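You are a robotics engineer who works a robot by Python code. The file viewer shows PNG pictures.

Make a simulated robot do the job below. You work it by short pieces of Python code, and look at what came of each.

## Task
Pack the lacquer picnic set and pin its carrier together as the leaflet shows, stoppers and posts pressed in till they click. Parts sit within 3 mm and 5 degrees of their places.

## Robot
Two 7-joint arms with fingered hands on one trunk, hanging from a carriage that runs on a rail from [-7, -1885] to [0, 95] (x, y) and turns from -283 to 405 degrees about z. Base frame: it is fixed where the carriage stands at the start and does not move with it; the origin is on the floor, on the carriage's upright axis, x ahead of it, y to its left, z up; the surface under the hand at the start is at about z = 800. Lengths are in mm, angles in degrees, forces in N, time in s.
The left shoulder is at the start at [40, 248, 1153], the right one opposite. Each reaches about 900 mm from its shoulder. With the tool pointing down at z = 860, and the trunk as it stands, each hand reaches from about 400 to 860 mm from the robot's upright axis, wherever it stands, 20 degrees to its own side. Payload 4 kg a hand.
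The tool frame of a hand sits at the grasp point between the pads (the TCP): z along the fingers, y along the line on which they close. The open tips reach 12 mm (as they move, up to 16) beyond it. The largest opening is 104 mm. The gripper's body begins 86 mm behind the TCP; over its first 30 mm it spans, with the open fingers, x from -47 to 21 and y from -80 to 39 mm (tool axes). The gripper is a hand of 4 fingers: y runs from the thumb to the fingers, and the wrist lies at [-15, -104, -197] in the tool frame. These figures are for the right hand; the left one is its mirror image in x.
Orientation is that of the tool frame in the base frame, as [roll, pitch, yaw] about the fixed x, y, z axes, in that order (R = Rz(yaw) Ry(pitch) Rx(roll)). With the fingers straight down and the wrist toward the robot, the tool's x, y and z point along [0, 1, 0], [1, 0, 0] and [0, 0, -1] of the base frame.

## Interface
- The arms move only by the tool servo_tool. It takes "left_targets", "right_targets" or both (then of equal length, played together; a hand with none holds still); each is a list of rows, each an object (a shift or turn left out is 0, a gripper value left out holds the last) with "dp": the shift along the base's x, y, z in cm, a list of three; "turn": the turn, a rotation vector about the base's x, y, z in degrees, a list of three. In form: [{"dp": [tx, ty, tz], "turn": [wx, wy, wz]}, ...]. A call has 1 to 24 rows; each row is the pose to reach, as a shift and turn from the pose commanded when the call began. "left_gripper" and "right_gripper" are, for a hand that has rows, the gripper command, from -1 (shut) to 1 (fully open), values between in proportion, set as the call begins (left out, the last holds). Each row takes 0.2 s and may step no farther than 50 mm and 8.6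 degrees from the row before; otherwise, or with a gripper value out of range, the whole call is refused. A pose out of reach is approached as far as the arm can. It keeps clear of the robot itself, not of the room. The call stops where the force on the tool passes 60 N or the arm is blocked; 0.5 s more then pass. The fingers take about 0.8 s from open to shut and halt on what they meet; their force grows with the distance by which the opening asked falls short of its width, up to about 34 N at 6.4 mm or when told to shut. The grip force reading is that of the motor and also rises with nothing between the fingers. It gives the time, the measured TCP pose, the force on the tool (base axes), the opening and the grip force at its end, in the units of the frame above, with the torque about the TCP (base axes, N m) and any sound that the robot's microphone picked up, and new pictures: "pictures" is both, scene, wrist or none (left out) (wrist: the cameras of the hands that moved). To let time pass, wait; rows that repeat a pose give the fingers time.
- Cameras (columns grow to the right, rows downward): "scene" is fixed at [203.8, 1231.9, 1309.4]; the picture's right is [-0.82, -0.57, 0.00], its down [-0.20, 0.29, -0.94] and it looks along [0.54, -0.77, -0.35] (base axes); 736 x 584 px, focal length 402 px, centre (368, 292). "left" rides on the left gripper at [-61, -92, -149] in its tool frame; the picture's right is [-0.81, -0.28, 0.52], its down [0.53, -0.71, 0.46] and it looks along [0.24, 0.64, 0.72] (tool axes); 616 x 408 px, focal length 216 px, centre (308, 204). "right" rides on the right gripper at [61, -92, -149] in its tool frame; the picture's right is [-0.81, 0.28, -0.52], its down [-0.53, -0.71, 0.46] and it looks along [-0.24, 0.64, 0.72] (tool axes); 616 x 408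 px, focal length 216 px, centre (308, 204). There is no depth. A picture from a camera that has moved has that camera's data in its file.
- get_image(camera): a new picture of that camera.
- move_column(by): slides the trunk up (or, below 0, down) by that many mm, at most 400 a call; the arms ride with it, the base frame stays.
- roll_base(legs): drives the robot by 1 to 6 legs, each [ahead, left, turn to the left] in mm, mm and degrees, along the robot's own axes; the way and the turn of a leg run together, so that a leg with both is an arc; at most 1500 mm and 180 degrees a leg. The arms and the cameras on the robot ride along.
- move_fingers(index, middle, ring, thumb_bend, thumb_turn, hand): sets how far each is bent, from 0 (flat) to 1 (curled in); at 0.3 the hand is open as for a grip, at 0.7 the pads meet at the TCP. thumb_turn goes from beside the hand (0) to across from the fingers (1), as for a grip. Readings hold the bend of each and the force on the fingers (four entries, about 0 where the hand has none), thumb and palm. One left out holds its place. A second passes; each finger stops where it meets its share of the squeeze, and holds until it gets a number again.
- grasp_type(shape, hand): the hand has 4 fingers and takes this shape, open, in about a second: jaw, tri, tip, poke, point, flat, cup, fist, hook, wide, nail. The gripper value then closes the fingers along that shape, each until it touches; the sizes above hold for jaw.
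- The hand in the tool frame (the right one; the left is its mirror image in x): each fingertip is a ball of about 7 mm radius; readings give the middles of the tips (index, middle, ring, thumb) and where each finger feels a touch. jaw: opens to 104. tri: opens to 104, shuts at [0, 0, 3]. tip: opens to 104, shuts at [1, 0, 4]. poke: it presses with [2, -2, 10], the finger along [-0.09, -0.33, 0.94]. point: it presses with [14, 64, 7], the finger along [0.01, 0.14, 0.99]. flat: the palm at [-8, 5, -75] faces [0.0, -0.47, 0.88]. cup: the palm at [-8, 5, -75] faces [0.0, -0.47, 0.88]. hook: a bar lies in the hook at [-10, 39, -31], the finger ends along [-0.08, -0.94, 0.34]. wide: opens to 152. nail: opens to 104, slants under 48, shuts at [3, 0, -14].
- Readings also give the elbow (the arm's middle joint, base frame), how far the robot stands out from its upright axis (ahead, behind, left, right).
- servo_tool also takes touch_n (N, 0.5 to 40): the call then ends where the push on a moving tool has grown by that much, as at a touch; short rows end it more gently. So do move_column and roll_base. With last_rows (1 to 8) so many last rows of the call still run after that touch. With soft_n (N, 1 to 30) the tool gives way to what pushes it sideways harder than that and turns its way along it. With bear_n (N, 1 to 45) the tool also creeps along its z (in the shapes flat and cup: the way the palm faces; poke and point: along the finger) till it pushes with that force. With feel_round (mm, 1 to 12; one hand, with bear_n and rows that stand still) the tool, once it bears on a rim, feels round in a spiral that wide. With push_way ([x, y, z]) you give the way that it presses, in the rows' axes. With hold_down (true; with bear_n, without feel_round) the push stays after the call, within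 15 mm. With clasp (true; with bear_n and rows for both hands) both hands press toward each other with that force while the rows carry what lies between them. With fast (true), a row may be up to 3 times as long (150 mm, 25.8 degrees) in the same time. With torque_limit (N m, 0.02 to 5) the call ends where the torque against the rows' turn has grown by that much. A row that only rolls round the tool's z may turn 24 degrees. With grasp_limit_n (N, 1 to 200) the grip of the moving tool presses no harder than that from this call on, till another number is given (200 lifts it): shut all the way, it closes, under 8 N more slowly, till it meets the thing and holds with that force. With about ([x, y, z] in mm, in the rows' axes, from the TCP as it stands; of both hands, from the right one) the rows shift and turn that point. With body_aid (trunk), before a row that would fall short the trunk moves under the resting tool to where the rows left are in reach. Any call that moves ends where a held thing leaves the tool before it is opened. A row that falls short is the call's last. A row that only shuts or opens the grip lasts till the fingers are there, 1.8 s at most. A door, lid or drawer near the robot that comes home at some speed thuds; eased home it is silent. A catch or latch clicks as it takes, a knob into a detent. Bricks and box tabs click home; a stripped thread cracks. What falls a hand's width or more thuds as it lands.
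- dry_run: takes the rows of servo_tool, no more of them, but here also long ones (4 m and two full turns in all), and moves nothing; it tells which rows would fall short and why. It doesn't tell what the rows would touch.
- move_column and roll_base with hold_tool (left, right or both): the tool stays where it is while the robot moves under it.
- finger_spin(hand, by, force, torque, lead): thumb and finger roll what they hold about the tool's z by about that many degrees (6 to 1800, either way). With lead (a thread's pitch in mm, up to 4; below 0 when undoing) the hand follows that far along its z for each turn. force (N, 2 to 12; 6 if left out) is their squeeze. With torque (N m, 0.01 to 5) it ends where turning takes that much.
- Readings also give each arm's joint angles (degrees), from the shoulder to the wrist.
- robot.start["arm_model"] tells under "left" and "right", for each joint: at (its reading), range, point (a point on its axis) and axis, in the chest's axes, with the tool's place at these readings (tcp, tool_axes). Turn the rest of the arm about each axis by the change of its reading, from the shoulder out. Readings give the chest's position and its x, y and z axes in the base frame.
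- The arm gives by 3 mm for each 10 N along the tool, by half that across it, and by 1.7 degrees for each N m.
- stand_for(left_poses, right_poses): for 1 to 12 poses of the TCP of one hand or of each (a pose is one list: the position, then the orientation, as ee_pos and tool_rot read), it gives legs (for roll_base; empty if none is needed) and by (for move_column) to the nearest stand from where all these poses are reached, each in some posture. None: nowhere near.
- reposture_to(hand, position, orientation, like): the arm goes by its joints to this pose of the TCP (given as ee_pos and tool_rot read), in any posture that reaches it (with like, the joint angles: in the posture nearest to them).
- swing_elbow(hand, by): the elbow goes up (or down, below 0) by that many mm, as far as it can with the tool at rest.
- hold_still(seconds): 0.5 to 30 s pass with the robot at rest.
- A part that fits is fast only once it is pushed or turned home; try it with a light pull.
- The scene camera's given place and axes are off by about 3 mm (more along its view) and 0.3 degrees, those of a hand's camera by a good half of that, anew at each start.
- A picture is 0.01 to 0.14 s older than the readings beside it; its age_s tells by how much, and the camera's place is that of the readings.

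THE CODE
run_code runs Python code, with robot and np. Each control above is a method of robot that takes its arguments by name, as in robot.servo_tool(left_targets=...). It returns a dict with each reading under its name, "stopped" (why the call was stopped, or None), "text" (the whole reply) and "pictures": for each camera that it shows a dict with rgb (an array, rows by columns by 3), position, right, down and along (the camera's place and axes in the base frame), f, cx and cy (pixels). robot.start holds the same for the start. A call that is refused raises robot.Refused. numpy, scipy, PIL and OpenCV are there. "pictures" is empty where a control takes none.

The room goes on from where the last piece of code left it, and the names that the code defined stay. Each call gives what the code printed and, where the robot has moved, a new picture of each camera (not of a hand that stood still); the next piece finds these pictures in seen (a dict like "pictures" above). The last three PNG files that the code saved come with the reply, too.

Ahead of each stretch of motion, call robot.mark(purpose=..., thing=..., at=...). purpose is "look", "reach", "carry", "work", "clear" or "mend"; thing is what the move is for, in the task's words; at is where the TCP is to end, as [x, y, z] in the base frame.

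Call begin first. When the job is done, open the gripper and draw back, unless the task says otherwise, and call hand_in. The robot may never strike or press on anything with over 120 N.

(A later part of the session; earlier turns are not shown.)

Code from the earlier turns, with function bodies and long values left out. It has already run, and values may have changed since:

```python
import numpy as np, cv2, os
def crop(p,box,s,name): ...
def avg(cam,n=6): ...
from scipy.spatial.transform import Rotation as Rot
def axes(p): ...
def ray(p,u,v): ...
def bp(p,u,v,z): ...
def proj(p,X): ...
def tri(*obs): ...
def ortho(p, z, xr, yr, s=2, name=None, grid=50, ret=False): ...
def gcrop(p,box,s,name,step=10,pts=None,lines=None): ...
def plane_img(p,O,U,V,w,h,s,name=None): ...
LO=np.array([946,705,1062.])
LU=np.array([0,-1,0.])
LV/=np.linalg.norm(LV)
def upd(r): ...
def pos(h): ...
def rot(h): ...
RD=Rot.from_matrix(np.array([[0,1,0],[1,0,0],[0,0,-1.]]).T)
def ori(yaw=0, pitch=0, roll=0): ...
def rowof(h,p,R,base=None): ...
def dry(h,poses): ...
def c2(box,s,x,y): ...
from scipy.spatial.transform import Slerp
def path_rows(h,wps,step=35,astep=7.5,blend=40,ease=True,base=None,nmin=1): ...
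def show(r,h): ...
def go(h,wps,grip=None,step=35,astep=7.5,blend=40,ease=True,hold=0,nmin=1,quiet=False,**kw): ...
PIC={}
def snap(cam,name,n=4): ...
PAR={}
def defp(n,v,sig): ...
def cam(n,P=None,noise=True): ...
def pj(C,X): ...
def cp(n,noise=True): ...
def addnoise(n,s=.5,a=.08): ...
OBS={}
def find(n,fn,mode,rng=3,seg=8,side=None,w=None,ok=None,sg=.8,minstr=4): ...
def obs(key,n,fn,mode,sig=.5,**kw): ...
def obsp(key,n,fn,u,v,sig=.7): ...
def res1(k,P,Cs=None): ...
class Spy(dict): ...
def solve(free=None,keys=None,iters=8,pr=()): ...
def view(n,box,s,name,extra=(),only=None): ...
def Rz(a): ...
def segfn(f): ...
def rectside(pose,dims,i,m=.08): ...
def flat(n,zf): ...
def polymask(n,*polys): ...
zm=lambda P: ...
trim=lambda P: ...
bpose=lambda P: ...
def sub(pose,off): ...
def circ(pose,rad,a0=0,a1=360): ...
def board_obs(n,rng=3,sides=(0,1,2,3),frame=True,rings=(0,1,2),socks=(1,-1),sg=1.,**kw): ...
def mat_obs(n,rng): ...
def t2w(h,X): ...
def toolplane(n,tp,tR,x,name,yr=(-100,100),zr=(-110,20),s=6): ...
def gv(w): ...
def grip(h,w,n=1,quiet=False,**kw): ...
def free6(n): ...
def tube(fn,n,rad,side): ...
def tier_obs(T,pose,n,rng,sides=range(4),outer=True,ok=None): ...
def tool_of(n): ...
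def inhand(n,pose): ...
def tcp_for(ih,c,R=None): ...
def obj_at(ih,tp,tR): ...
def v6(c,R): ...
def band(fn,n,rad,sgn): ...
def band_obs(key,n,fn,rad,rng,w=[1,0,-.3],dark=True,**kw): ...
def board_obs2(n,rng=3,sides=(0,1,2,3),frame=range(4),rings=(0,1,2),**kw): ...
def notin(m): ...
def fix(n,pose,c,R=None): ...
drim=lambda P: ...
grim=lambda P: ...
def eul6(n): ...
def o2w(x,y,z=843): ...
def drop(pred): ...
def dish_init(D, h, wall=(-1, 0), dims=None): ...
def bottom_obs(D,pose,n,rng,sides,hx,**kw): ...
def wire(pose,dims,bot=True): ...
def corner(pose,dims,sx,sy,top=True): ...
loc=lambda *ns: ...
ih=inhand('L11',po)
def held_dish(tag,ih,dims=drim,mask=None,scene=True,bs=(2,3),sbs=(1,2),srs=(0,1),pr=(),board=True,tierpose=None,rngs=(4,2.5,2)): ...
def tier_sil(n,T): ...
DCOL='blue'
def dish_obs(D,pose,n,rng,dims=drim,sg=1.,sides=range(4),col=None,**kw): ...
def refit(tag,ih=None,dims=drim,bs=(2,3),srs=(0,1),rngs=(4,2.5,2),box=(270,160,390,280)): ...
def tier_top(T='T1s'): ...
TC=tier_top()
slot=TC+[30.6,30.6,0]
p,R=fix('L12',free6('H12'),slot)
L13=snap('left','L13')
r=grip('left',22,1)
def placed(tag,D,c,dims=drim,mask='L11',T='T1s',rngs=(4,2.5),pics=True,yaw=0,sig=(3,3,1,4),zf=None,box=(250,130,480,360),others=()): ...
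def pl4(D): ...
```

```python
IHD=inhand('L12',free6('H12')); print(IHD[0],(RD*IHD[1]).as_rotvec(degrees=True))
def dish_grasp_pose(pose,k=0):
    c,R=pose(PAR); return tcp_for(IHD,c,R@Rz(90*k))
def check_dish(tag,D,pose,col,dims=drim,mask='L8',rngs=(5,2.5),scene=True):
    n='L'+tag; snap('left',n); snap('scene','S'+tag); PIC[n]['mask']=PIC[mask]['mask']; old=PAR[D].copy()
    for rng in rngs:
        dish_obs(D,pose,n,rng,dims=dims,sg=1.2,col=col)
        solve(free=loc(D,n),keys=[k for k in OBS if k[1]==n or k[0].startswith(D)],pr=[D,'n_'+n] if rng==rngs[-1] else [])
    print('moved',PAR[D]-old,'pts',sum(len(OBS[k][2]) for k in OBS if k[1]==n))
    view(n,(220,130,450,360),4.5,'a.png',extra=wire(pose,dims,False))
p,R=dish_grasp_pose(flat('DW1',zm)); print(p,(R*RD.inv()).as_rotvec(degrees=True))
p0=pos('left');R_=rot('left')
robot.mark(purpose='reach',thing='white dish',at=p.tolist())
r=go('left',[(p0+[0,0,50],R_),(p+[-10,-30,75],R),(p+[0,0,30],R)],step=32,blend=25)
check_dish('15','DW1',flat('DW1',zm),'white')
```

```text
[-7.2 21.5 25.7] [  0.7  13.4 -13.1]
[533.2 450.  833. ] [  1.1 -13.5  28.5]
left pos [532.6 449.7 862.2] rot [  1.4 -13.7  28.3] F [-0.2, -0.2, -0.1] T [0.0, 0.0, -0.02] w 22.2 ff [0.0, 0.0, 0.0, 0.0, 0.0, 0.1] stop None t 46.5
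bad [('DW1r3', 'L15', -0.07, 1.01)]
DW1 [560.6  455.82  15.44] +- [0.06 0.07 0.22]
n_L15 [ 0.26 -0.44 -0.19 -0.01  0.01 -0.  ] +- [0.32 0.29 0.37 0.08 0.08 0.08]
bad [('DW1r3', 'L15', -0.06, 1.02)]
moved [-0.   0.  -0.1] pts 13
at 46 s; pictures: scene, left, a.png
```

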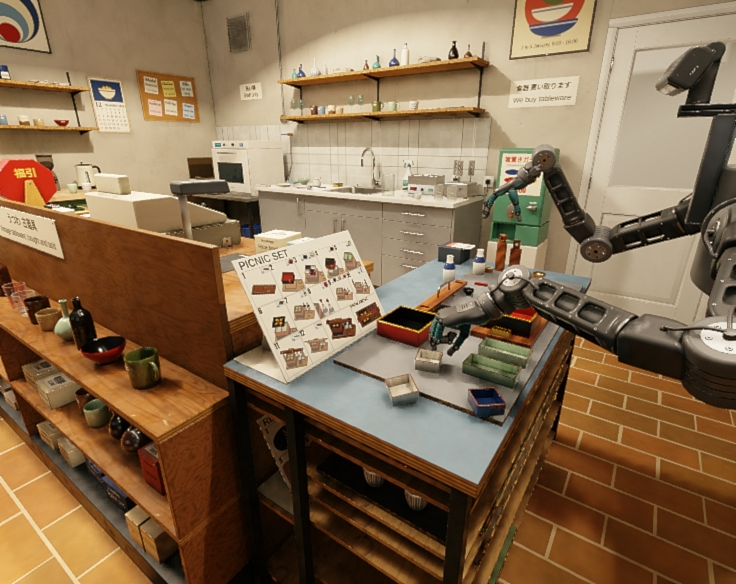

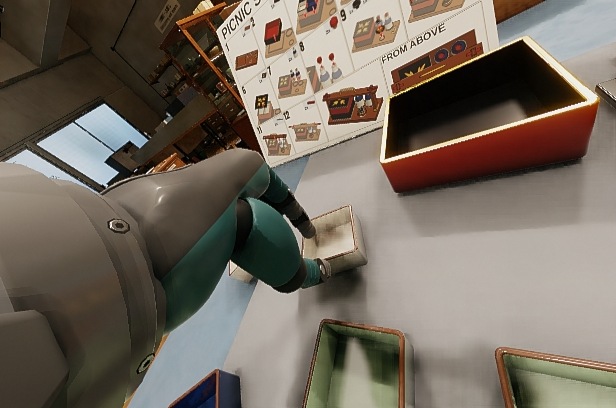

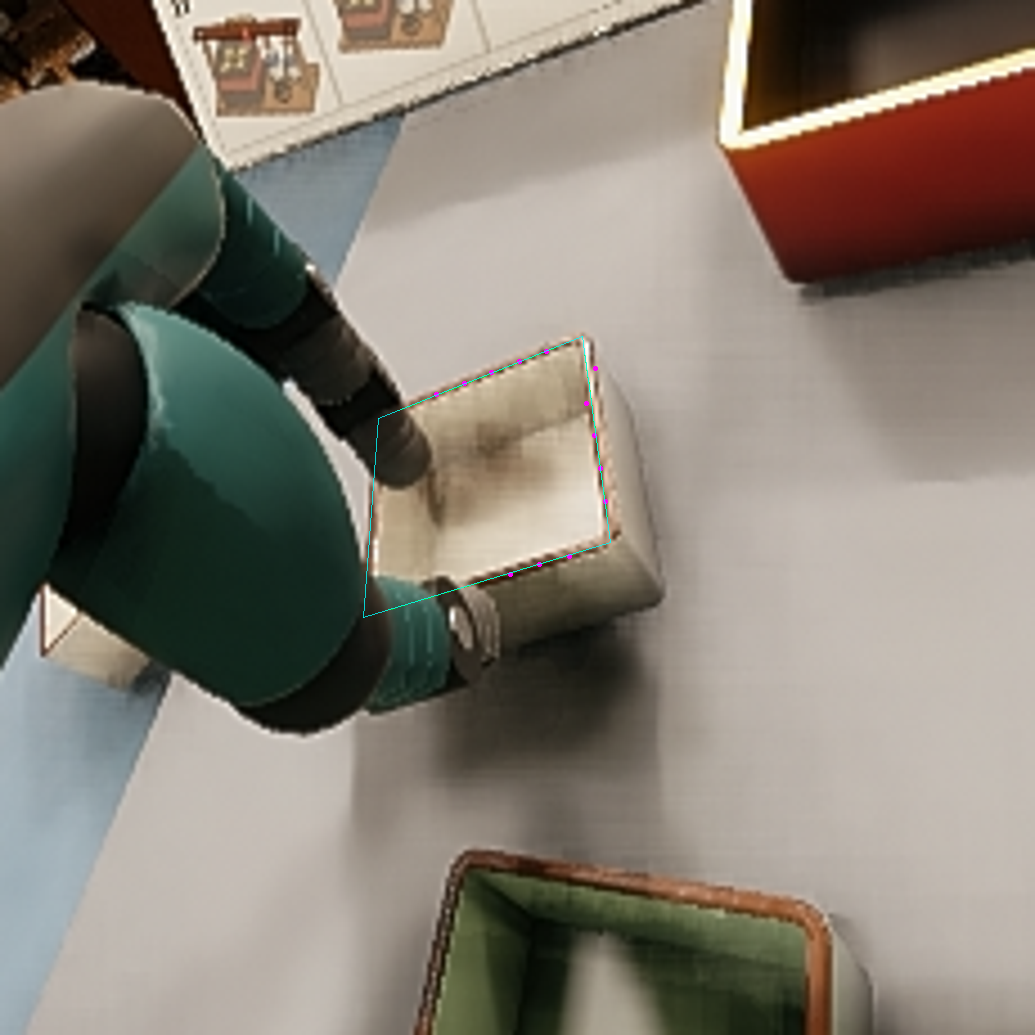

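```python
plane_img(cp('L15'),LO+LV*195,LU,LV,290,110,5.1,'c.png')
def pick_dish(p,R,thing,dest,Rd,via_z=935,limit=24,lift=45):
    r=go('left',[(p,R)],step=14,quiet=True)
    r=grip('left',0,1,grasp_limit_n=limit)
    robot.mark(purpose='carry',thing=thing,at=(dest-[0,0,43]).tolist())
    p0=pos('left'); d=dest-p0; d[2]=0; u=d/np.linalg.norm(d)
    Rm=Slerp([0,1],Rot.concatenate([R,Rd]))(.2)
    r=go('left',[(p0+[0,0,lift],R),(np.r_[(p0+u*50)[:2],via_z],Rm),(np.r_[dest[:2],via_z],Rd),(dest,Rd)],step=28,blend=25); print(r['left_fingertips'])
slot=TC+[30.6,-30.6,0]
pd,Rd=tcp_for(IHD,slot+[-1,0,44])
DCOL='white'
pick_dish(p,R,'white dish',pd,Rd)
n,po=held_dish('16',IHD,mask='L11',rngs=(6,3,2))
```

```text
left pos [533.8 450.1 833.9] rot [  1.  -13.2  28.3] F [0.9, -0.1, 0.3] T [-0.04, -0.01, 0.02] w 0.2 ff [15.3, 0.0, 0.0, 0.1, 15.6, 0.0] stop None t 48.9
   > left_mean force: [0.03, -0.54, 0.23]
   > left_touch: [[-0.7, 2.9, 2.7], -, -, [-1.3, 0.3, 3.8]]
   > right_mean force: [-0.12, 0.05, -0.12]
   tips [[-1.4, 7.6, 3.1], [7.8, -4.0, -50.0], [26.1, -6.8, -57.3], [-0.7, -4.8, 2.6]] gf 23.6
left pos [457.6 117.8 909.9] rot [ -0.8 -13.9  13.3] F [0.0, -0.5, -0.1] T [-0.01, 0.02, 0.01] w 0.2 ff [22.7, 0.0, 0.0, 0.0, 23.0, 0.0] stop None t 52.8
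   > left_touch: [[-0.7, 3.0, 3.4], -, -, [-1.1, 0.0, 3.7]]
[[-1.4, 7.6, 3.1], [7.5, -2.1, -57.5], [25.0, -3.8, -65.4], [-0.1, -3.5, 2.9]]
bad [('H16r3', 'L16', 0.83, 1.34), ('H16b2', 'L16', 2.14, 2.14), ('H16b3', 'L16', -1.25, 1.39), ('Bring1a', 'L16', 0.39, 0.95)]
bad [('H16r2', 'L16', -1.46, 1.46), ('H16r3', 'L16', 0.82, 1.79), ('H16b3', 'L16', -1.23, 1.43), ('H16r1', 'S16', 0.9, 0.9), ('Bring1a', 'L16', 0.39, 0.95)]
H16 [483.07 110.97 891.84  -4.95   1.95  -3.88] +- [1.05 0.75 0.85 0.96 0.77 0.93]
n_L16 [-0.92 -0.29  0.56 -0.08  0.06 -0.02] +- [0.09 0.1  0.16 0.06 0.06 0.04]
bad [('H16r2', 'L16', -1.39, 1.39), ('H16b3', 'L16', -1.45, 1.69), ('Bring1a', 'L16', 0.39, 0.94)]
at 53 s; pictures: scene, left, c.png, a.png, b.png
```

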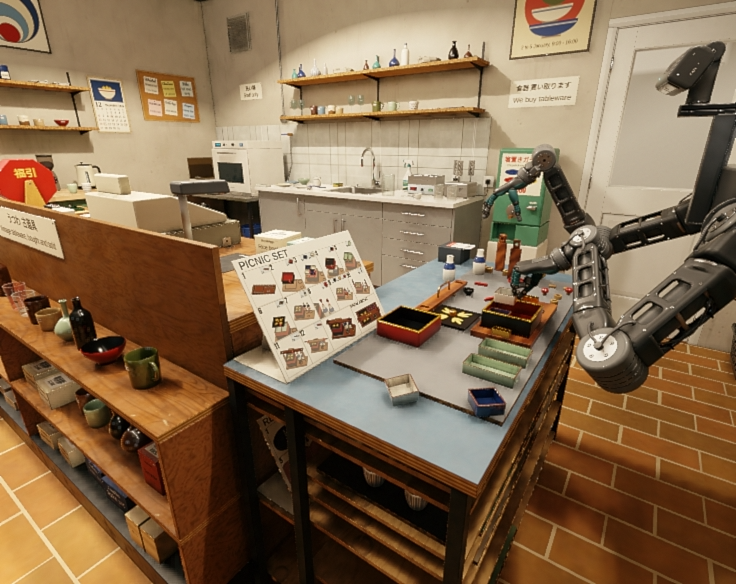

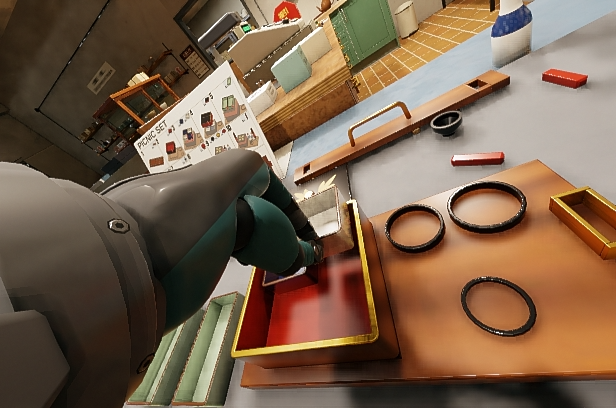

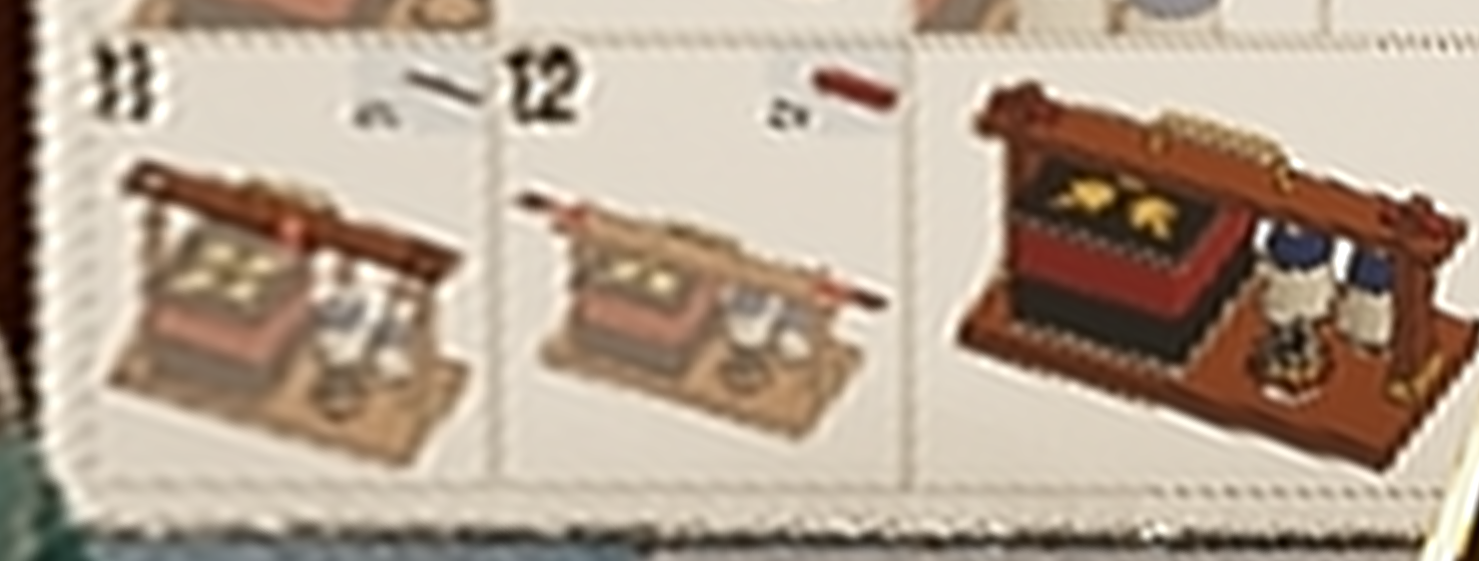

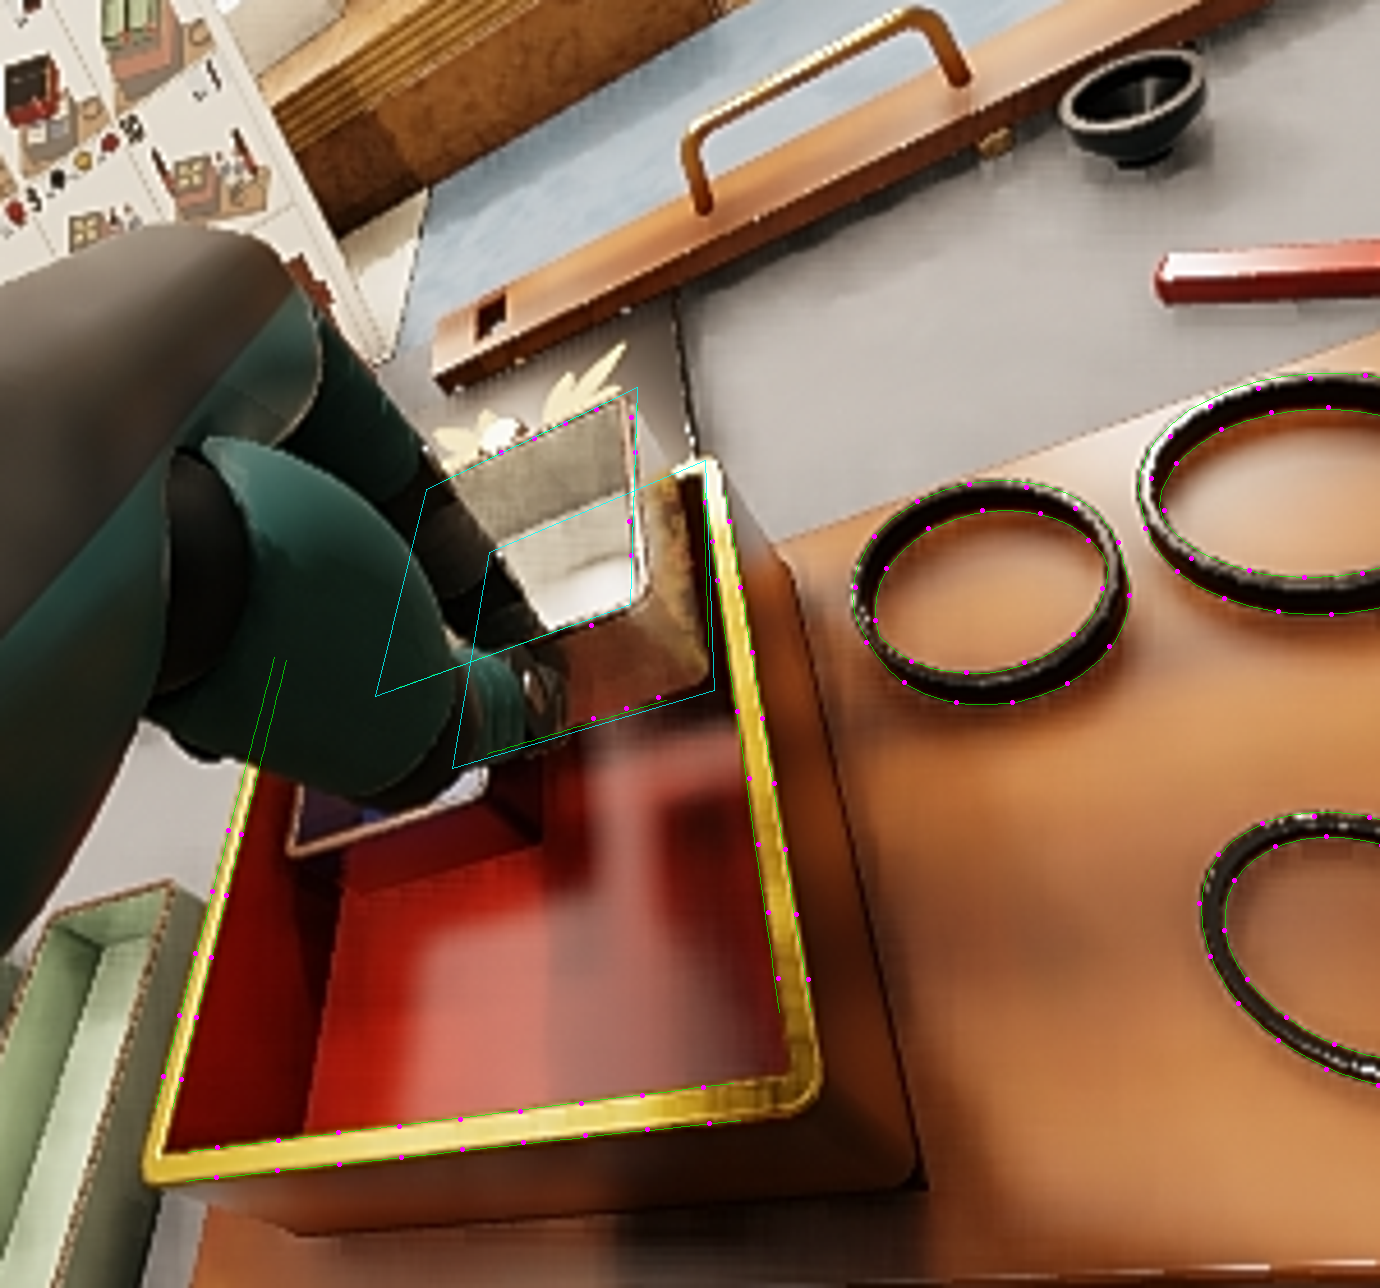

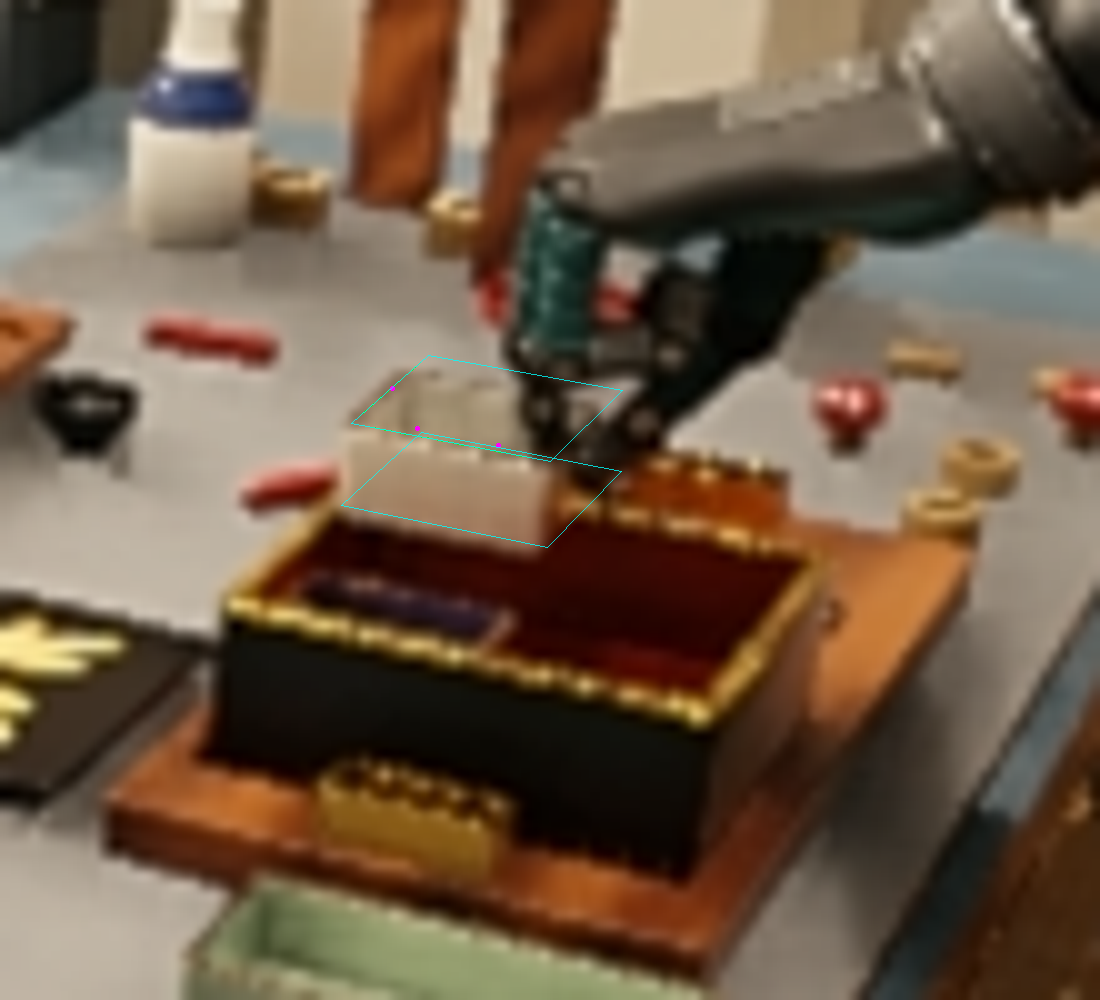

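```python
def obsl(key,n,fn,pts,box=None,s=1,sig=.4):
    addnoise(n); t=np.linspace(-.3,1.3,800) ; uv=pj(cam(n),fn(PAR,t)); o=[]
    for q in pts:
        q=np.array(q,float)/s+(np.array(box[:2]) if box else 0); o.append((t[np.argmin(((uv-q)**2).sum(1))],*q))
    OBS[(key,n)]=('c',fn,np.array(o),sig)
def zoom(n,box,s,name,g=1.):
    q=dict(PIC[n]); q['rgb']=(255*(q['rgb']/255.)**g).astype(np.uint8); gcrop(q,box,s,name,step=0)
BX=(285,175,375,275)
zoom('L16',BX,12,'a.png',.8);zoom('S16',(485,275,535,315),20,'b.png')
```

```text
at 53 s; pictures: a.png, b.png
```

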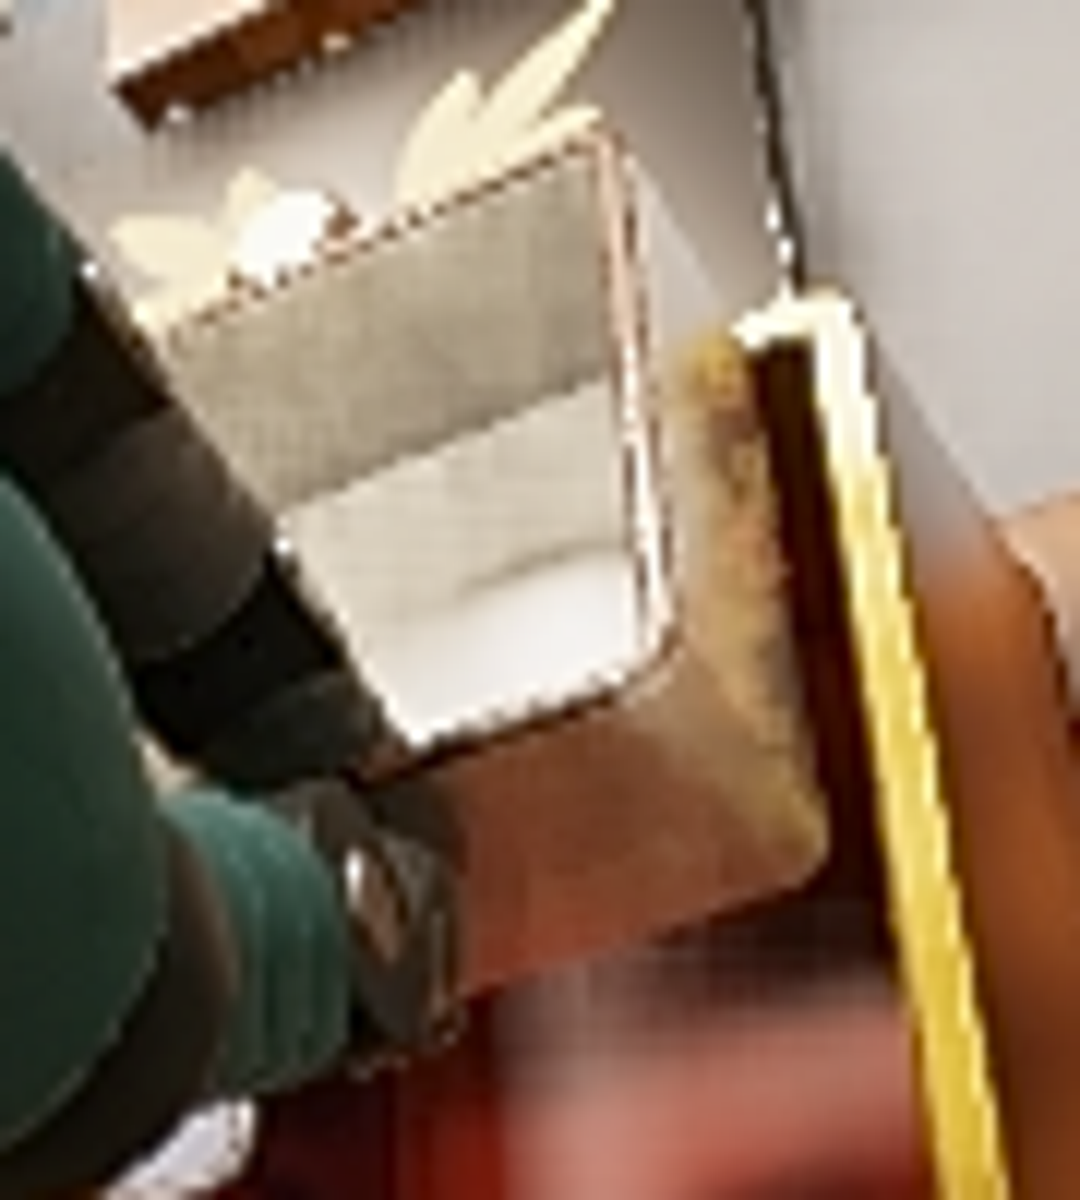

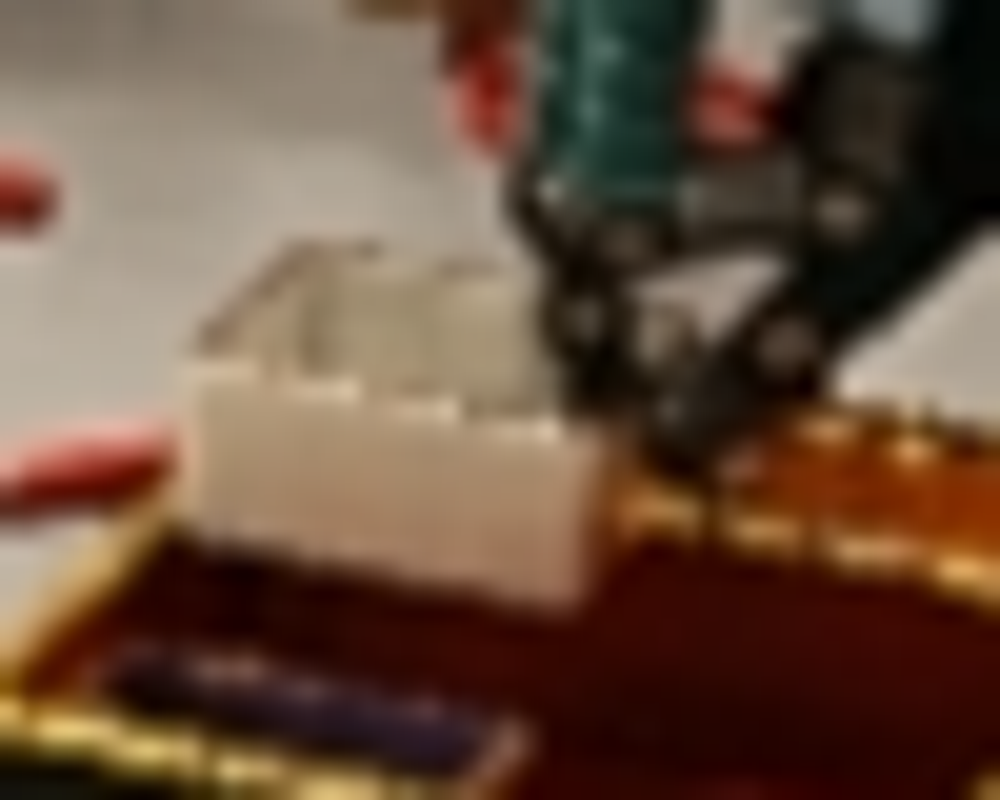

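```python
def bdims(dims): return lambda P:(dims(P)[0]+P['dwall'][0],dims(P)[1]+P['dwall'][0],P['dwall'][1])
def manual_dish(tag,L,S=None,dims=drim,box=None,s=12,sbox=None,ss=20,H=None,po=None):
    H=H or 'H'+tag; po=po or free6(H); drop(lambda k:k[0].startswith(H) and k[1] in('L'+tag,'S'+tag))
    for n,D,b,sc in(('L'+tag,L,box or BX,s),('S'+tag,S or {},sbox,ss)):
        for k,pts in D.items():
            fn=rectside(po,dims if k[0]=='r' else bdims(dims),int(k[1]))
            obsl(H+k,n,fn,pts,b,sc,sig=.35 if n[0]=='L' else .5)
    solve(free=loc(H,'L'+tag),pr=[H,'n_L'+tag],keys=[k for k in OBS if k[1] in('L'+tag,'S'+tag)])
    view('L'+tag,box or BX,s,'a.png',extra=wire(po,dims))
    if sbox: view('S'+tag,sbox,ss,'b.png',extra=wire(po,dims))
manual_dish('16',dict(r0=[(190,315),(400,220),(570,143)],r3=[(613,200),(633,400),(655,600)],r2=[(420,752),(600,692)],b3=[(760,400),(795,620),(822,800)],b2=[(480,995),(620,945),(780,893)]),
 dict(r1=[(230,368),(400,402),(550,430)],r0=[(215,330),(280,265)],r3=[(340,250),(500,272)],b1=[(230,545),(400,580),(560,610)]),sbox=(485,275,535,315))
print(slot)
```

```text
H16 [487.22 115.75 888.76  -0.64  -0.63   0.95] +- [0.53 0.3  0.42 0.46 0.42 0.43]
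n_L16 [-0.9  -0.25  0.47 -0.1   0.06 -0.02] +- [0.09 0.1  0.15 0.06 0.06 0.04]
bad [('Bring1a', 'L16', 0.39, 0.95)]
[488.7 116.3 845. ]
at 53 s; pictures: a.png, b.png
```

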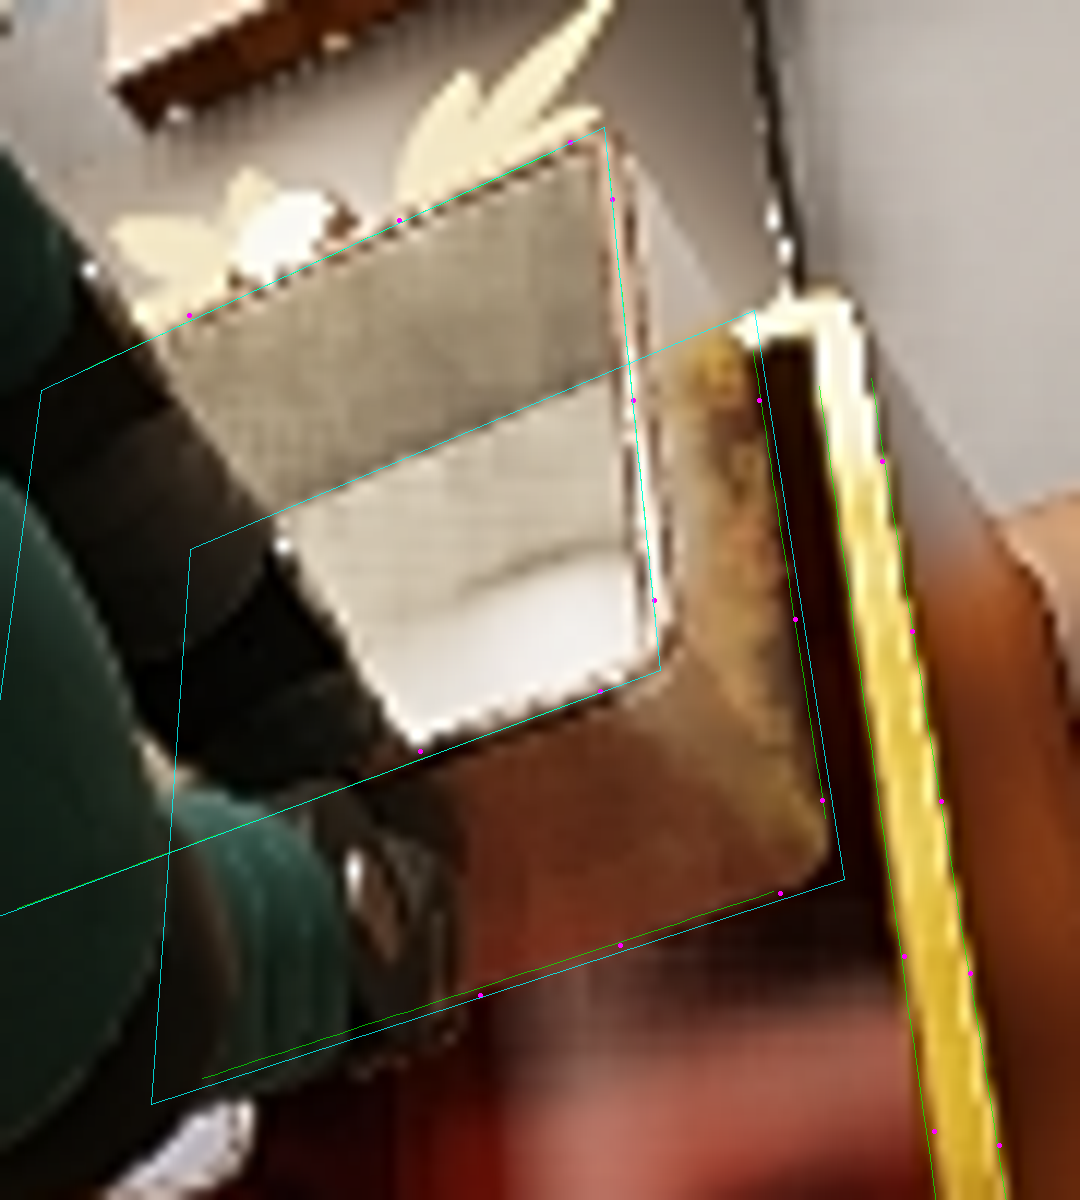

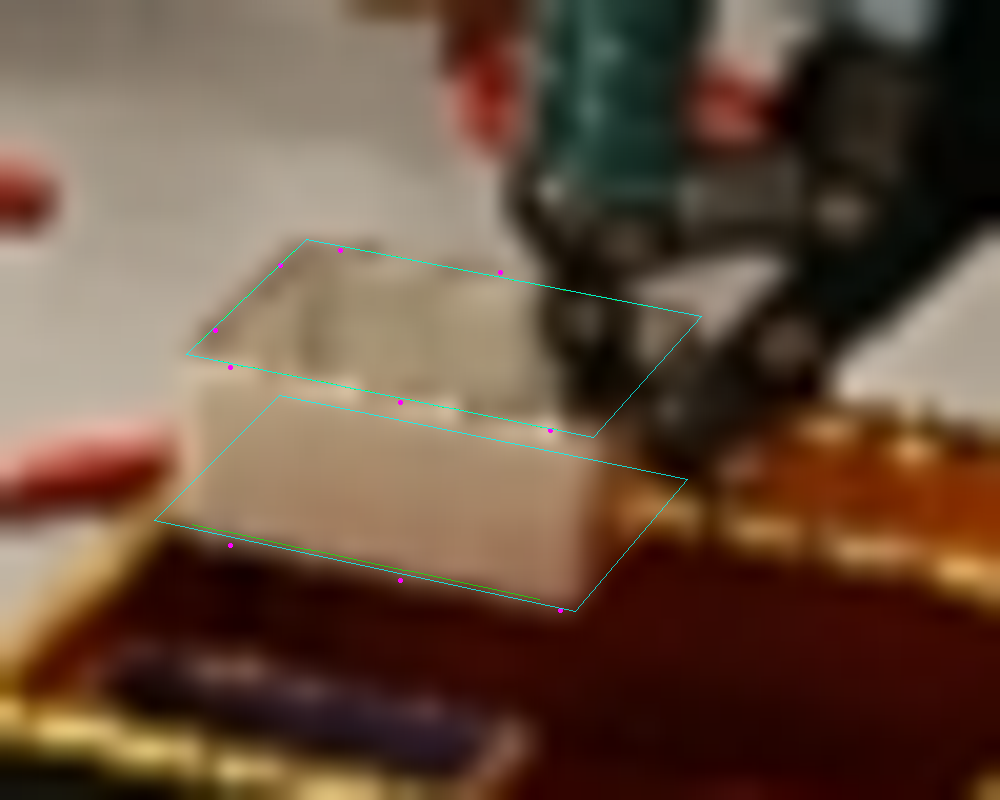

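```python
def lower_dish(tag,slot,yaw=0,bias=(-1,0),thing='dish',touch=2.5):
    p,R=fix('L'+tag,free6('H'+tag),slot,Rz(yaw)); print(p,(R*RD.inv()).as_rotvec(degrees=True))
    b=np.array([*bias,0.])
    r=go('left',[(p+b+[0,0,39],R),(p+b+[0,0,20],R),(p+[0,0,6],R),(p-[0,0,5],R)],step=6,astep=2,blend=3,touch_n=touch)
    print('above seat by',pos('left')[2]-p[2]); return pos('left')[2]-p[2]
dz=lower_dish('16',np.array([488.7,115.8,845]),0)
if abs(dz)<3:
    robot.mark(purpose='clear',thing='white dish',at=(pos('left')+[0,0,45]).tolist())
    r=grip('left',22,1,quiet=True)
snap('left','L17');snap('scene','S17')
PIC['L17']['mask']=PIC['L8']['mask']
tier_obs('T1s',free6('T1s'),'L17',4,outer=False);solve(free=loc('L17'),keys=[k for k in OBS if k[1]=='L17'],pr=['n_L17'])
ortho(cp('L17'),870,(385,530),(75,220),8,'a.png',grid=10)
```

```text
[459.4 118.1 866.5] [ -0.2 -13.3  12.3]
left pos [460.3 118.2 863.8] rot [  0.  -13.1  12.4] F [-0.7, -0.1, 0.2] T [-0.01, 0.0, -0.03] w 0.2 ff [23.4, 0.0, 0.0, 0.0, 23.6, 0.0] stop stopped in row 10 (left hand): the force on the tool changed by as much as was asked; the commanded pose now lies on the row's line, as far along as the tool got t 55.6
   > left_touch: [[-0.7, 2.6, 3.4], -, -, [-1.4, 0.7, 2.7]]
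above seat by -2.6953832471433543
n_L17 [ 0.92  0.61  0.72 -0.02  0.04 -0.  ] +- [0.16 0.19 0.25 0.07 0.07 0.07]
bad []
at 57 s; pictures: scene, left, a.png
```

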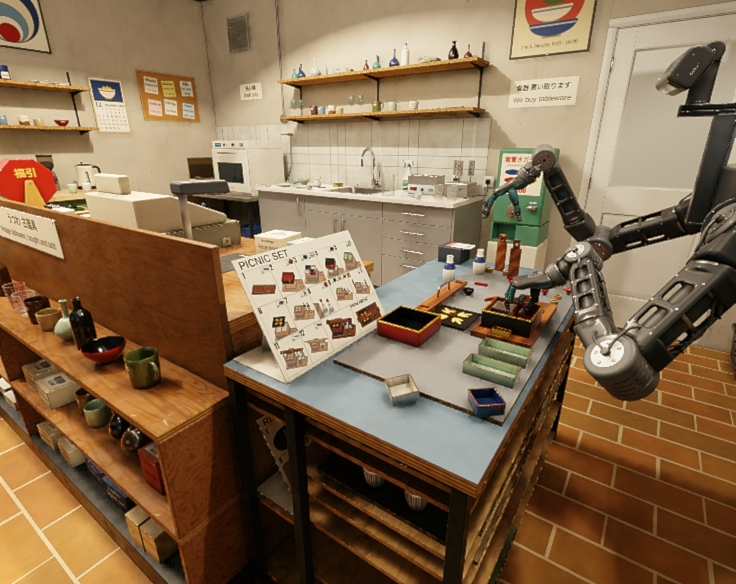

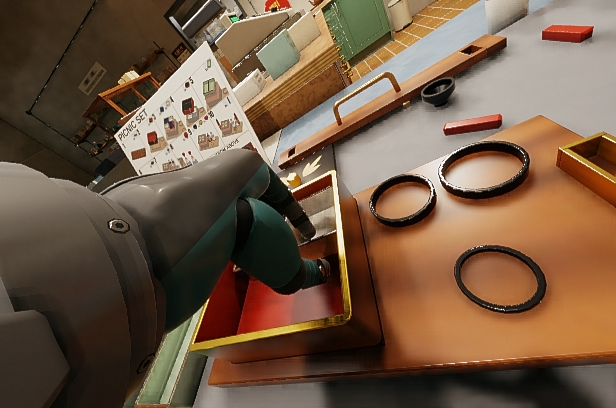

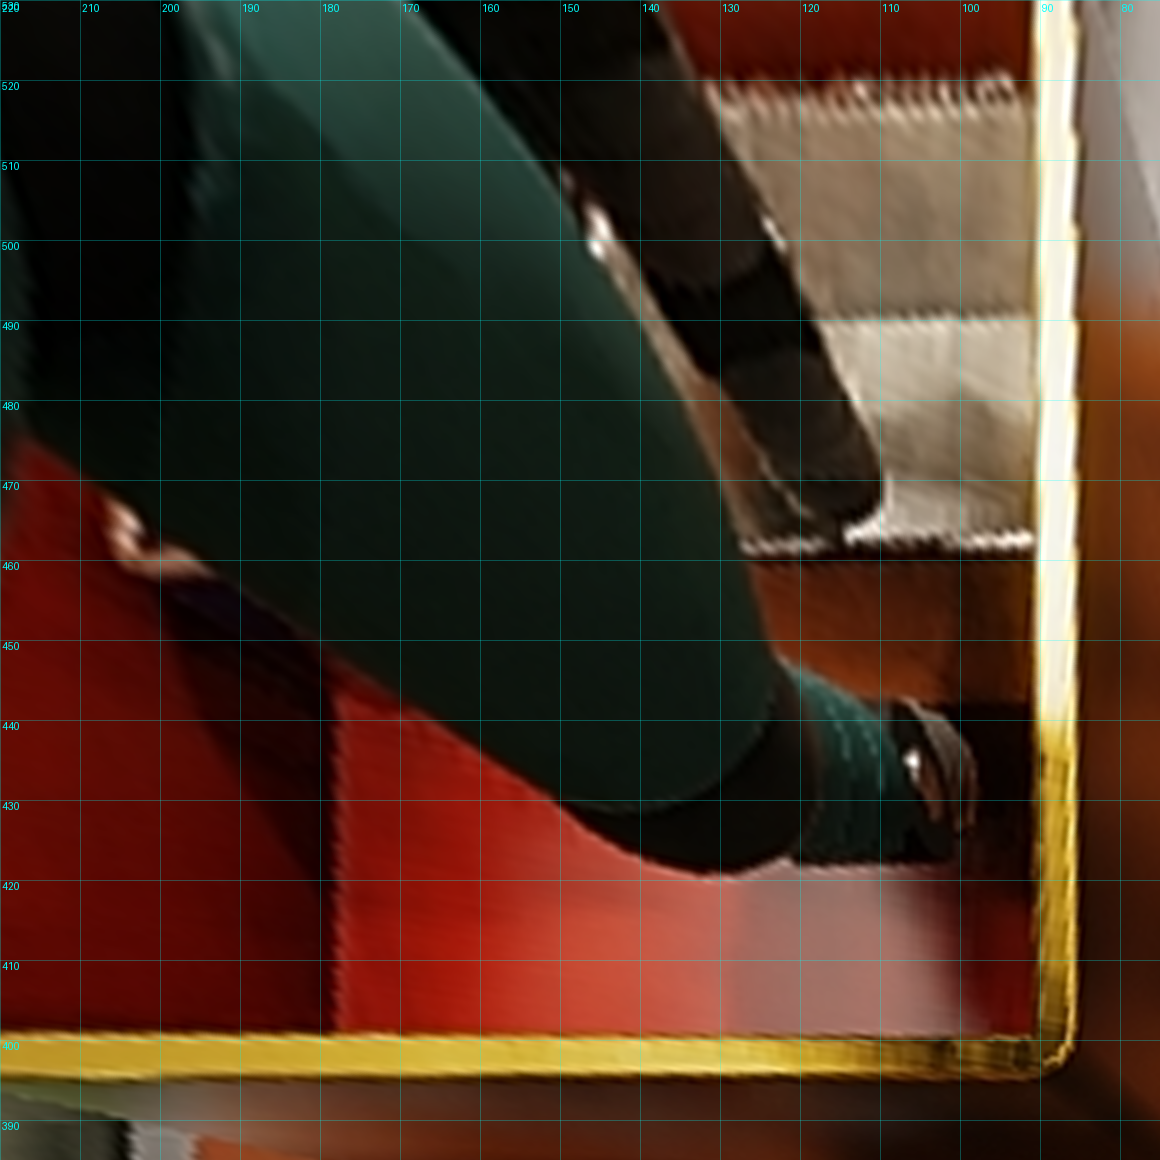

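```python
TC[2]=844
IHD=inhand('L16',free6('H16'))
p,R=dish_grasp_pose(flat('DB2',zm),-1); print(p,(R*RD.inv()).as_rotvec(degrees=True))
slot=TC+[-30.6,-30.6,0]; pd,Rd=tcp_for(IHD,slot+[0,1,45],Rz(-90)); print(pd,(Rd*RD.inv()).as_rotvec(degrees=True))
p0=pos('left');R_=rot('left')
t=dry('left',[(p0+[0,0,50],R_),(p+[5,-30,75],R),(p,R),(p+[0,0,100],R),(pd+[0,0,25],Rd),(pd-[0,0,45],Rd)]);print(t)
if t.startswith('every'):
    robot.mark(purpose='reach',thing='blue dish',at=p.tolist())
    r=go('left',[(p0+[0,0,50],R_),(p+[5,-30,75],R),(p+[0,0,30],R)],step=34,blend=25)
    check_dish('18','DB2',flat('DB2',zm),'blue')
```

```text
[373.7 560.2 835.2] [ -5.9 -12.1 -36.5]
[429.6 147.5 911. ] [-10.4  -9.9 -77.3]
left hand would fall short: row 2 (row 2: joint 4 at its end (1 is at the shoulder); short by 327.0 mm and 38.0 degrees; another posture of the arm reaches the last pose; with body_aid the robot looks for a place from which the rows are in reach)
left fingertips at the last pose, as now bent (base frame): [[434.0, 130.0, 867.0], [438.0, 164.0, 913.0], [452.0, 172.0, 919.0], [426.0, 165.0, 859.0]]
at 57 s; pictures: scene
```

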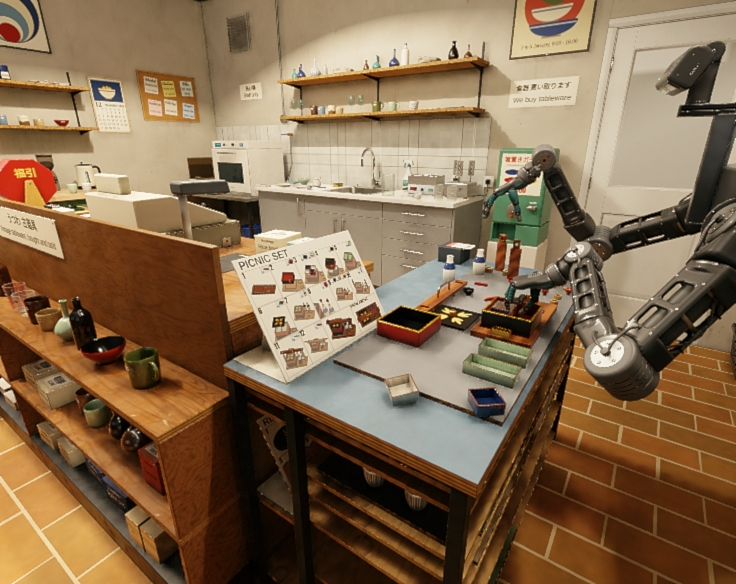

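```python
def mid(Ra,Rb,t=.5): return Slerp([0,1],Rot.concatenate([Ra,Rb]))(t)
wp=[(p0+[0,0,50],R_),((480,340,915),mid(R_,R)),(p+[15,-30,65],R),(p+[0,0,30],R)]
t=dry('left',wp+[(p,R),(p+[0,0,60],R),((450,380,935),mid(R,Rd)),(pd+[0,0,25],Rd),(pd-[0,0,45],Rd)]);print(t)
if t.startswith('every'):
    robot.mark(purpose='reach',thing='blue dish',at=p.tolist())
    r=go('left',wp,step=34,blend=70)
    check_dish('18','DB2',flat('DB2',zm),'blue') if False else None
    snap('left','L18');snap('scene','S18');PIC['L18']['mask']=PIC['L8']['mask']
    view('L18',(220,130,450,360),4.5,'a.png',extra=wire(flat('DB2',zm),drim,False))
```

```text
every row is in reach
left fingertips at the last pose, as now bent (base frame): [[434.0, 130.0, 867.0], [438.0, 164.0, 913.0], [452.0, 172.0, 919.0], [426.0, 165.0, 859.0]]
left pos [373.6 559.4 866.3] rot [ -6.2 -12.3 -36.5] F [-1.2, 0.5, 0.8] T [0.02, -0.02, -0.01] w 23.5 ff [0.0, 0.0, 0.0, 0.0, 0.1, 0.0] stop None t 61.0
at 61 s; pictures: scene, left, a.png
```

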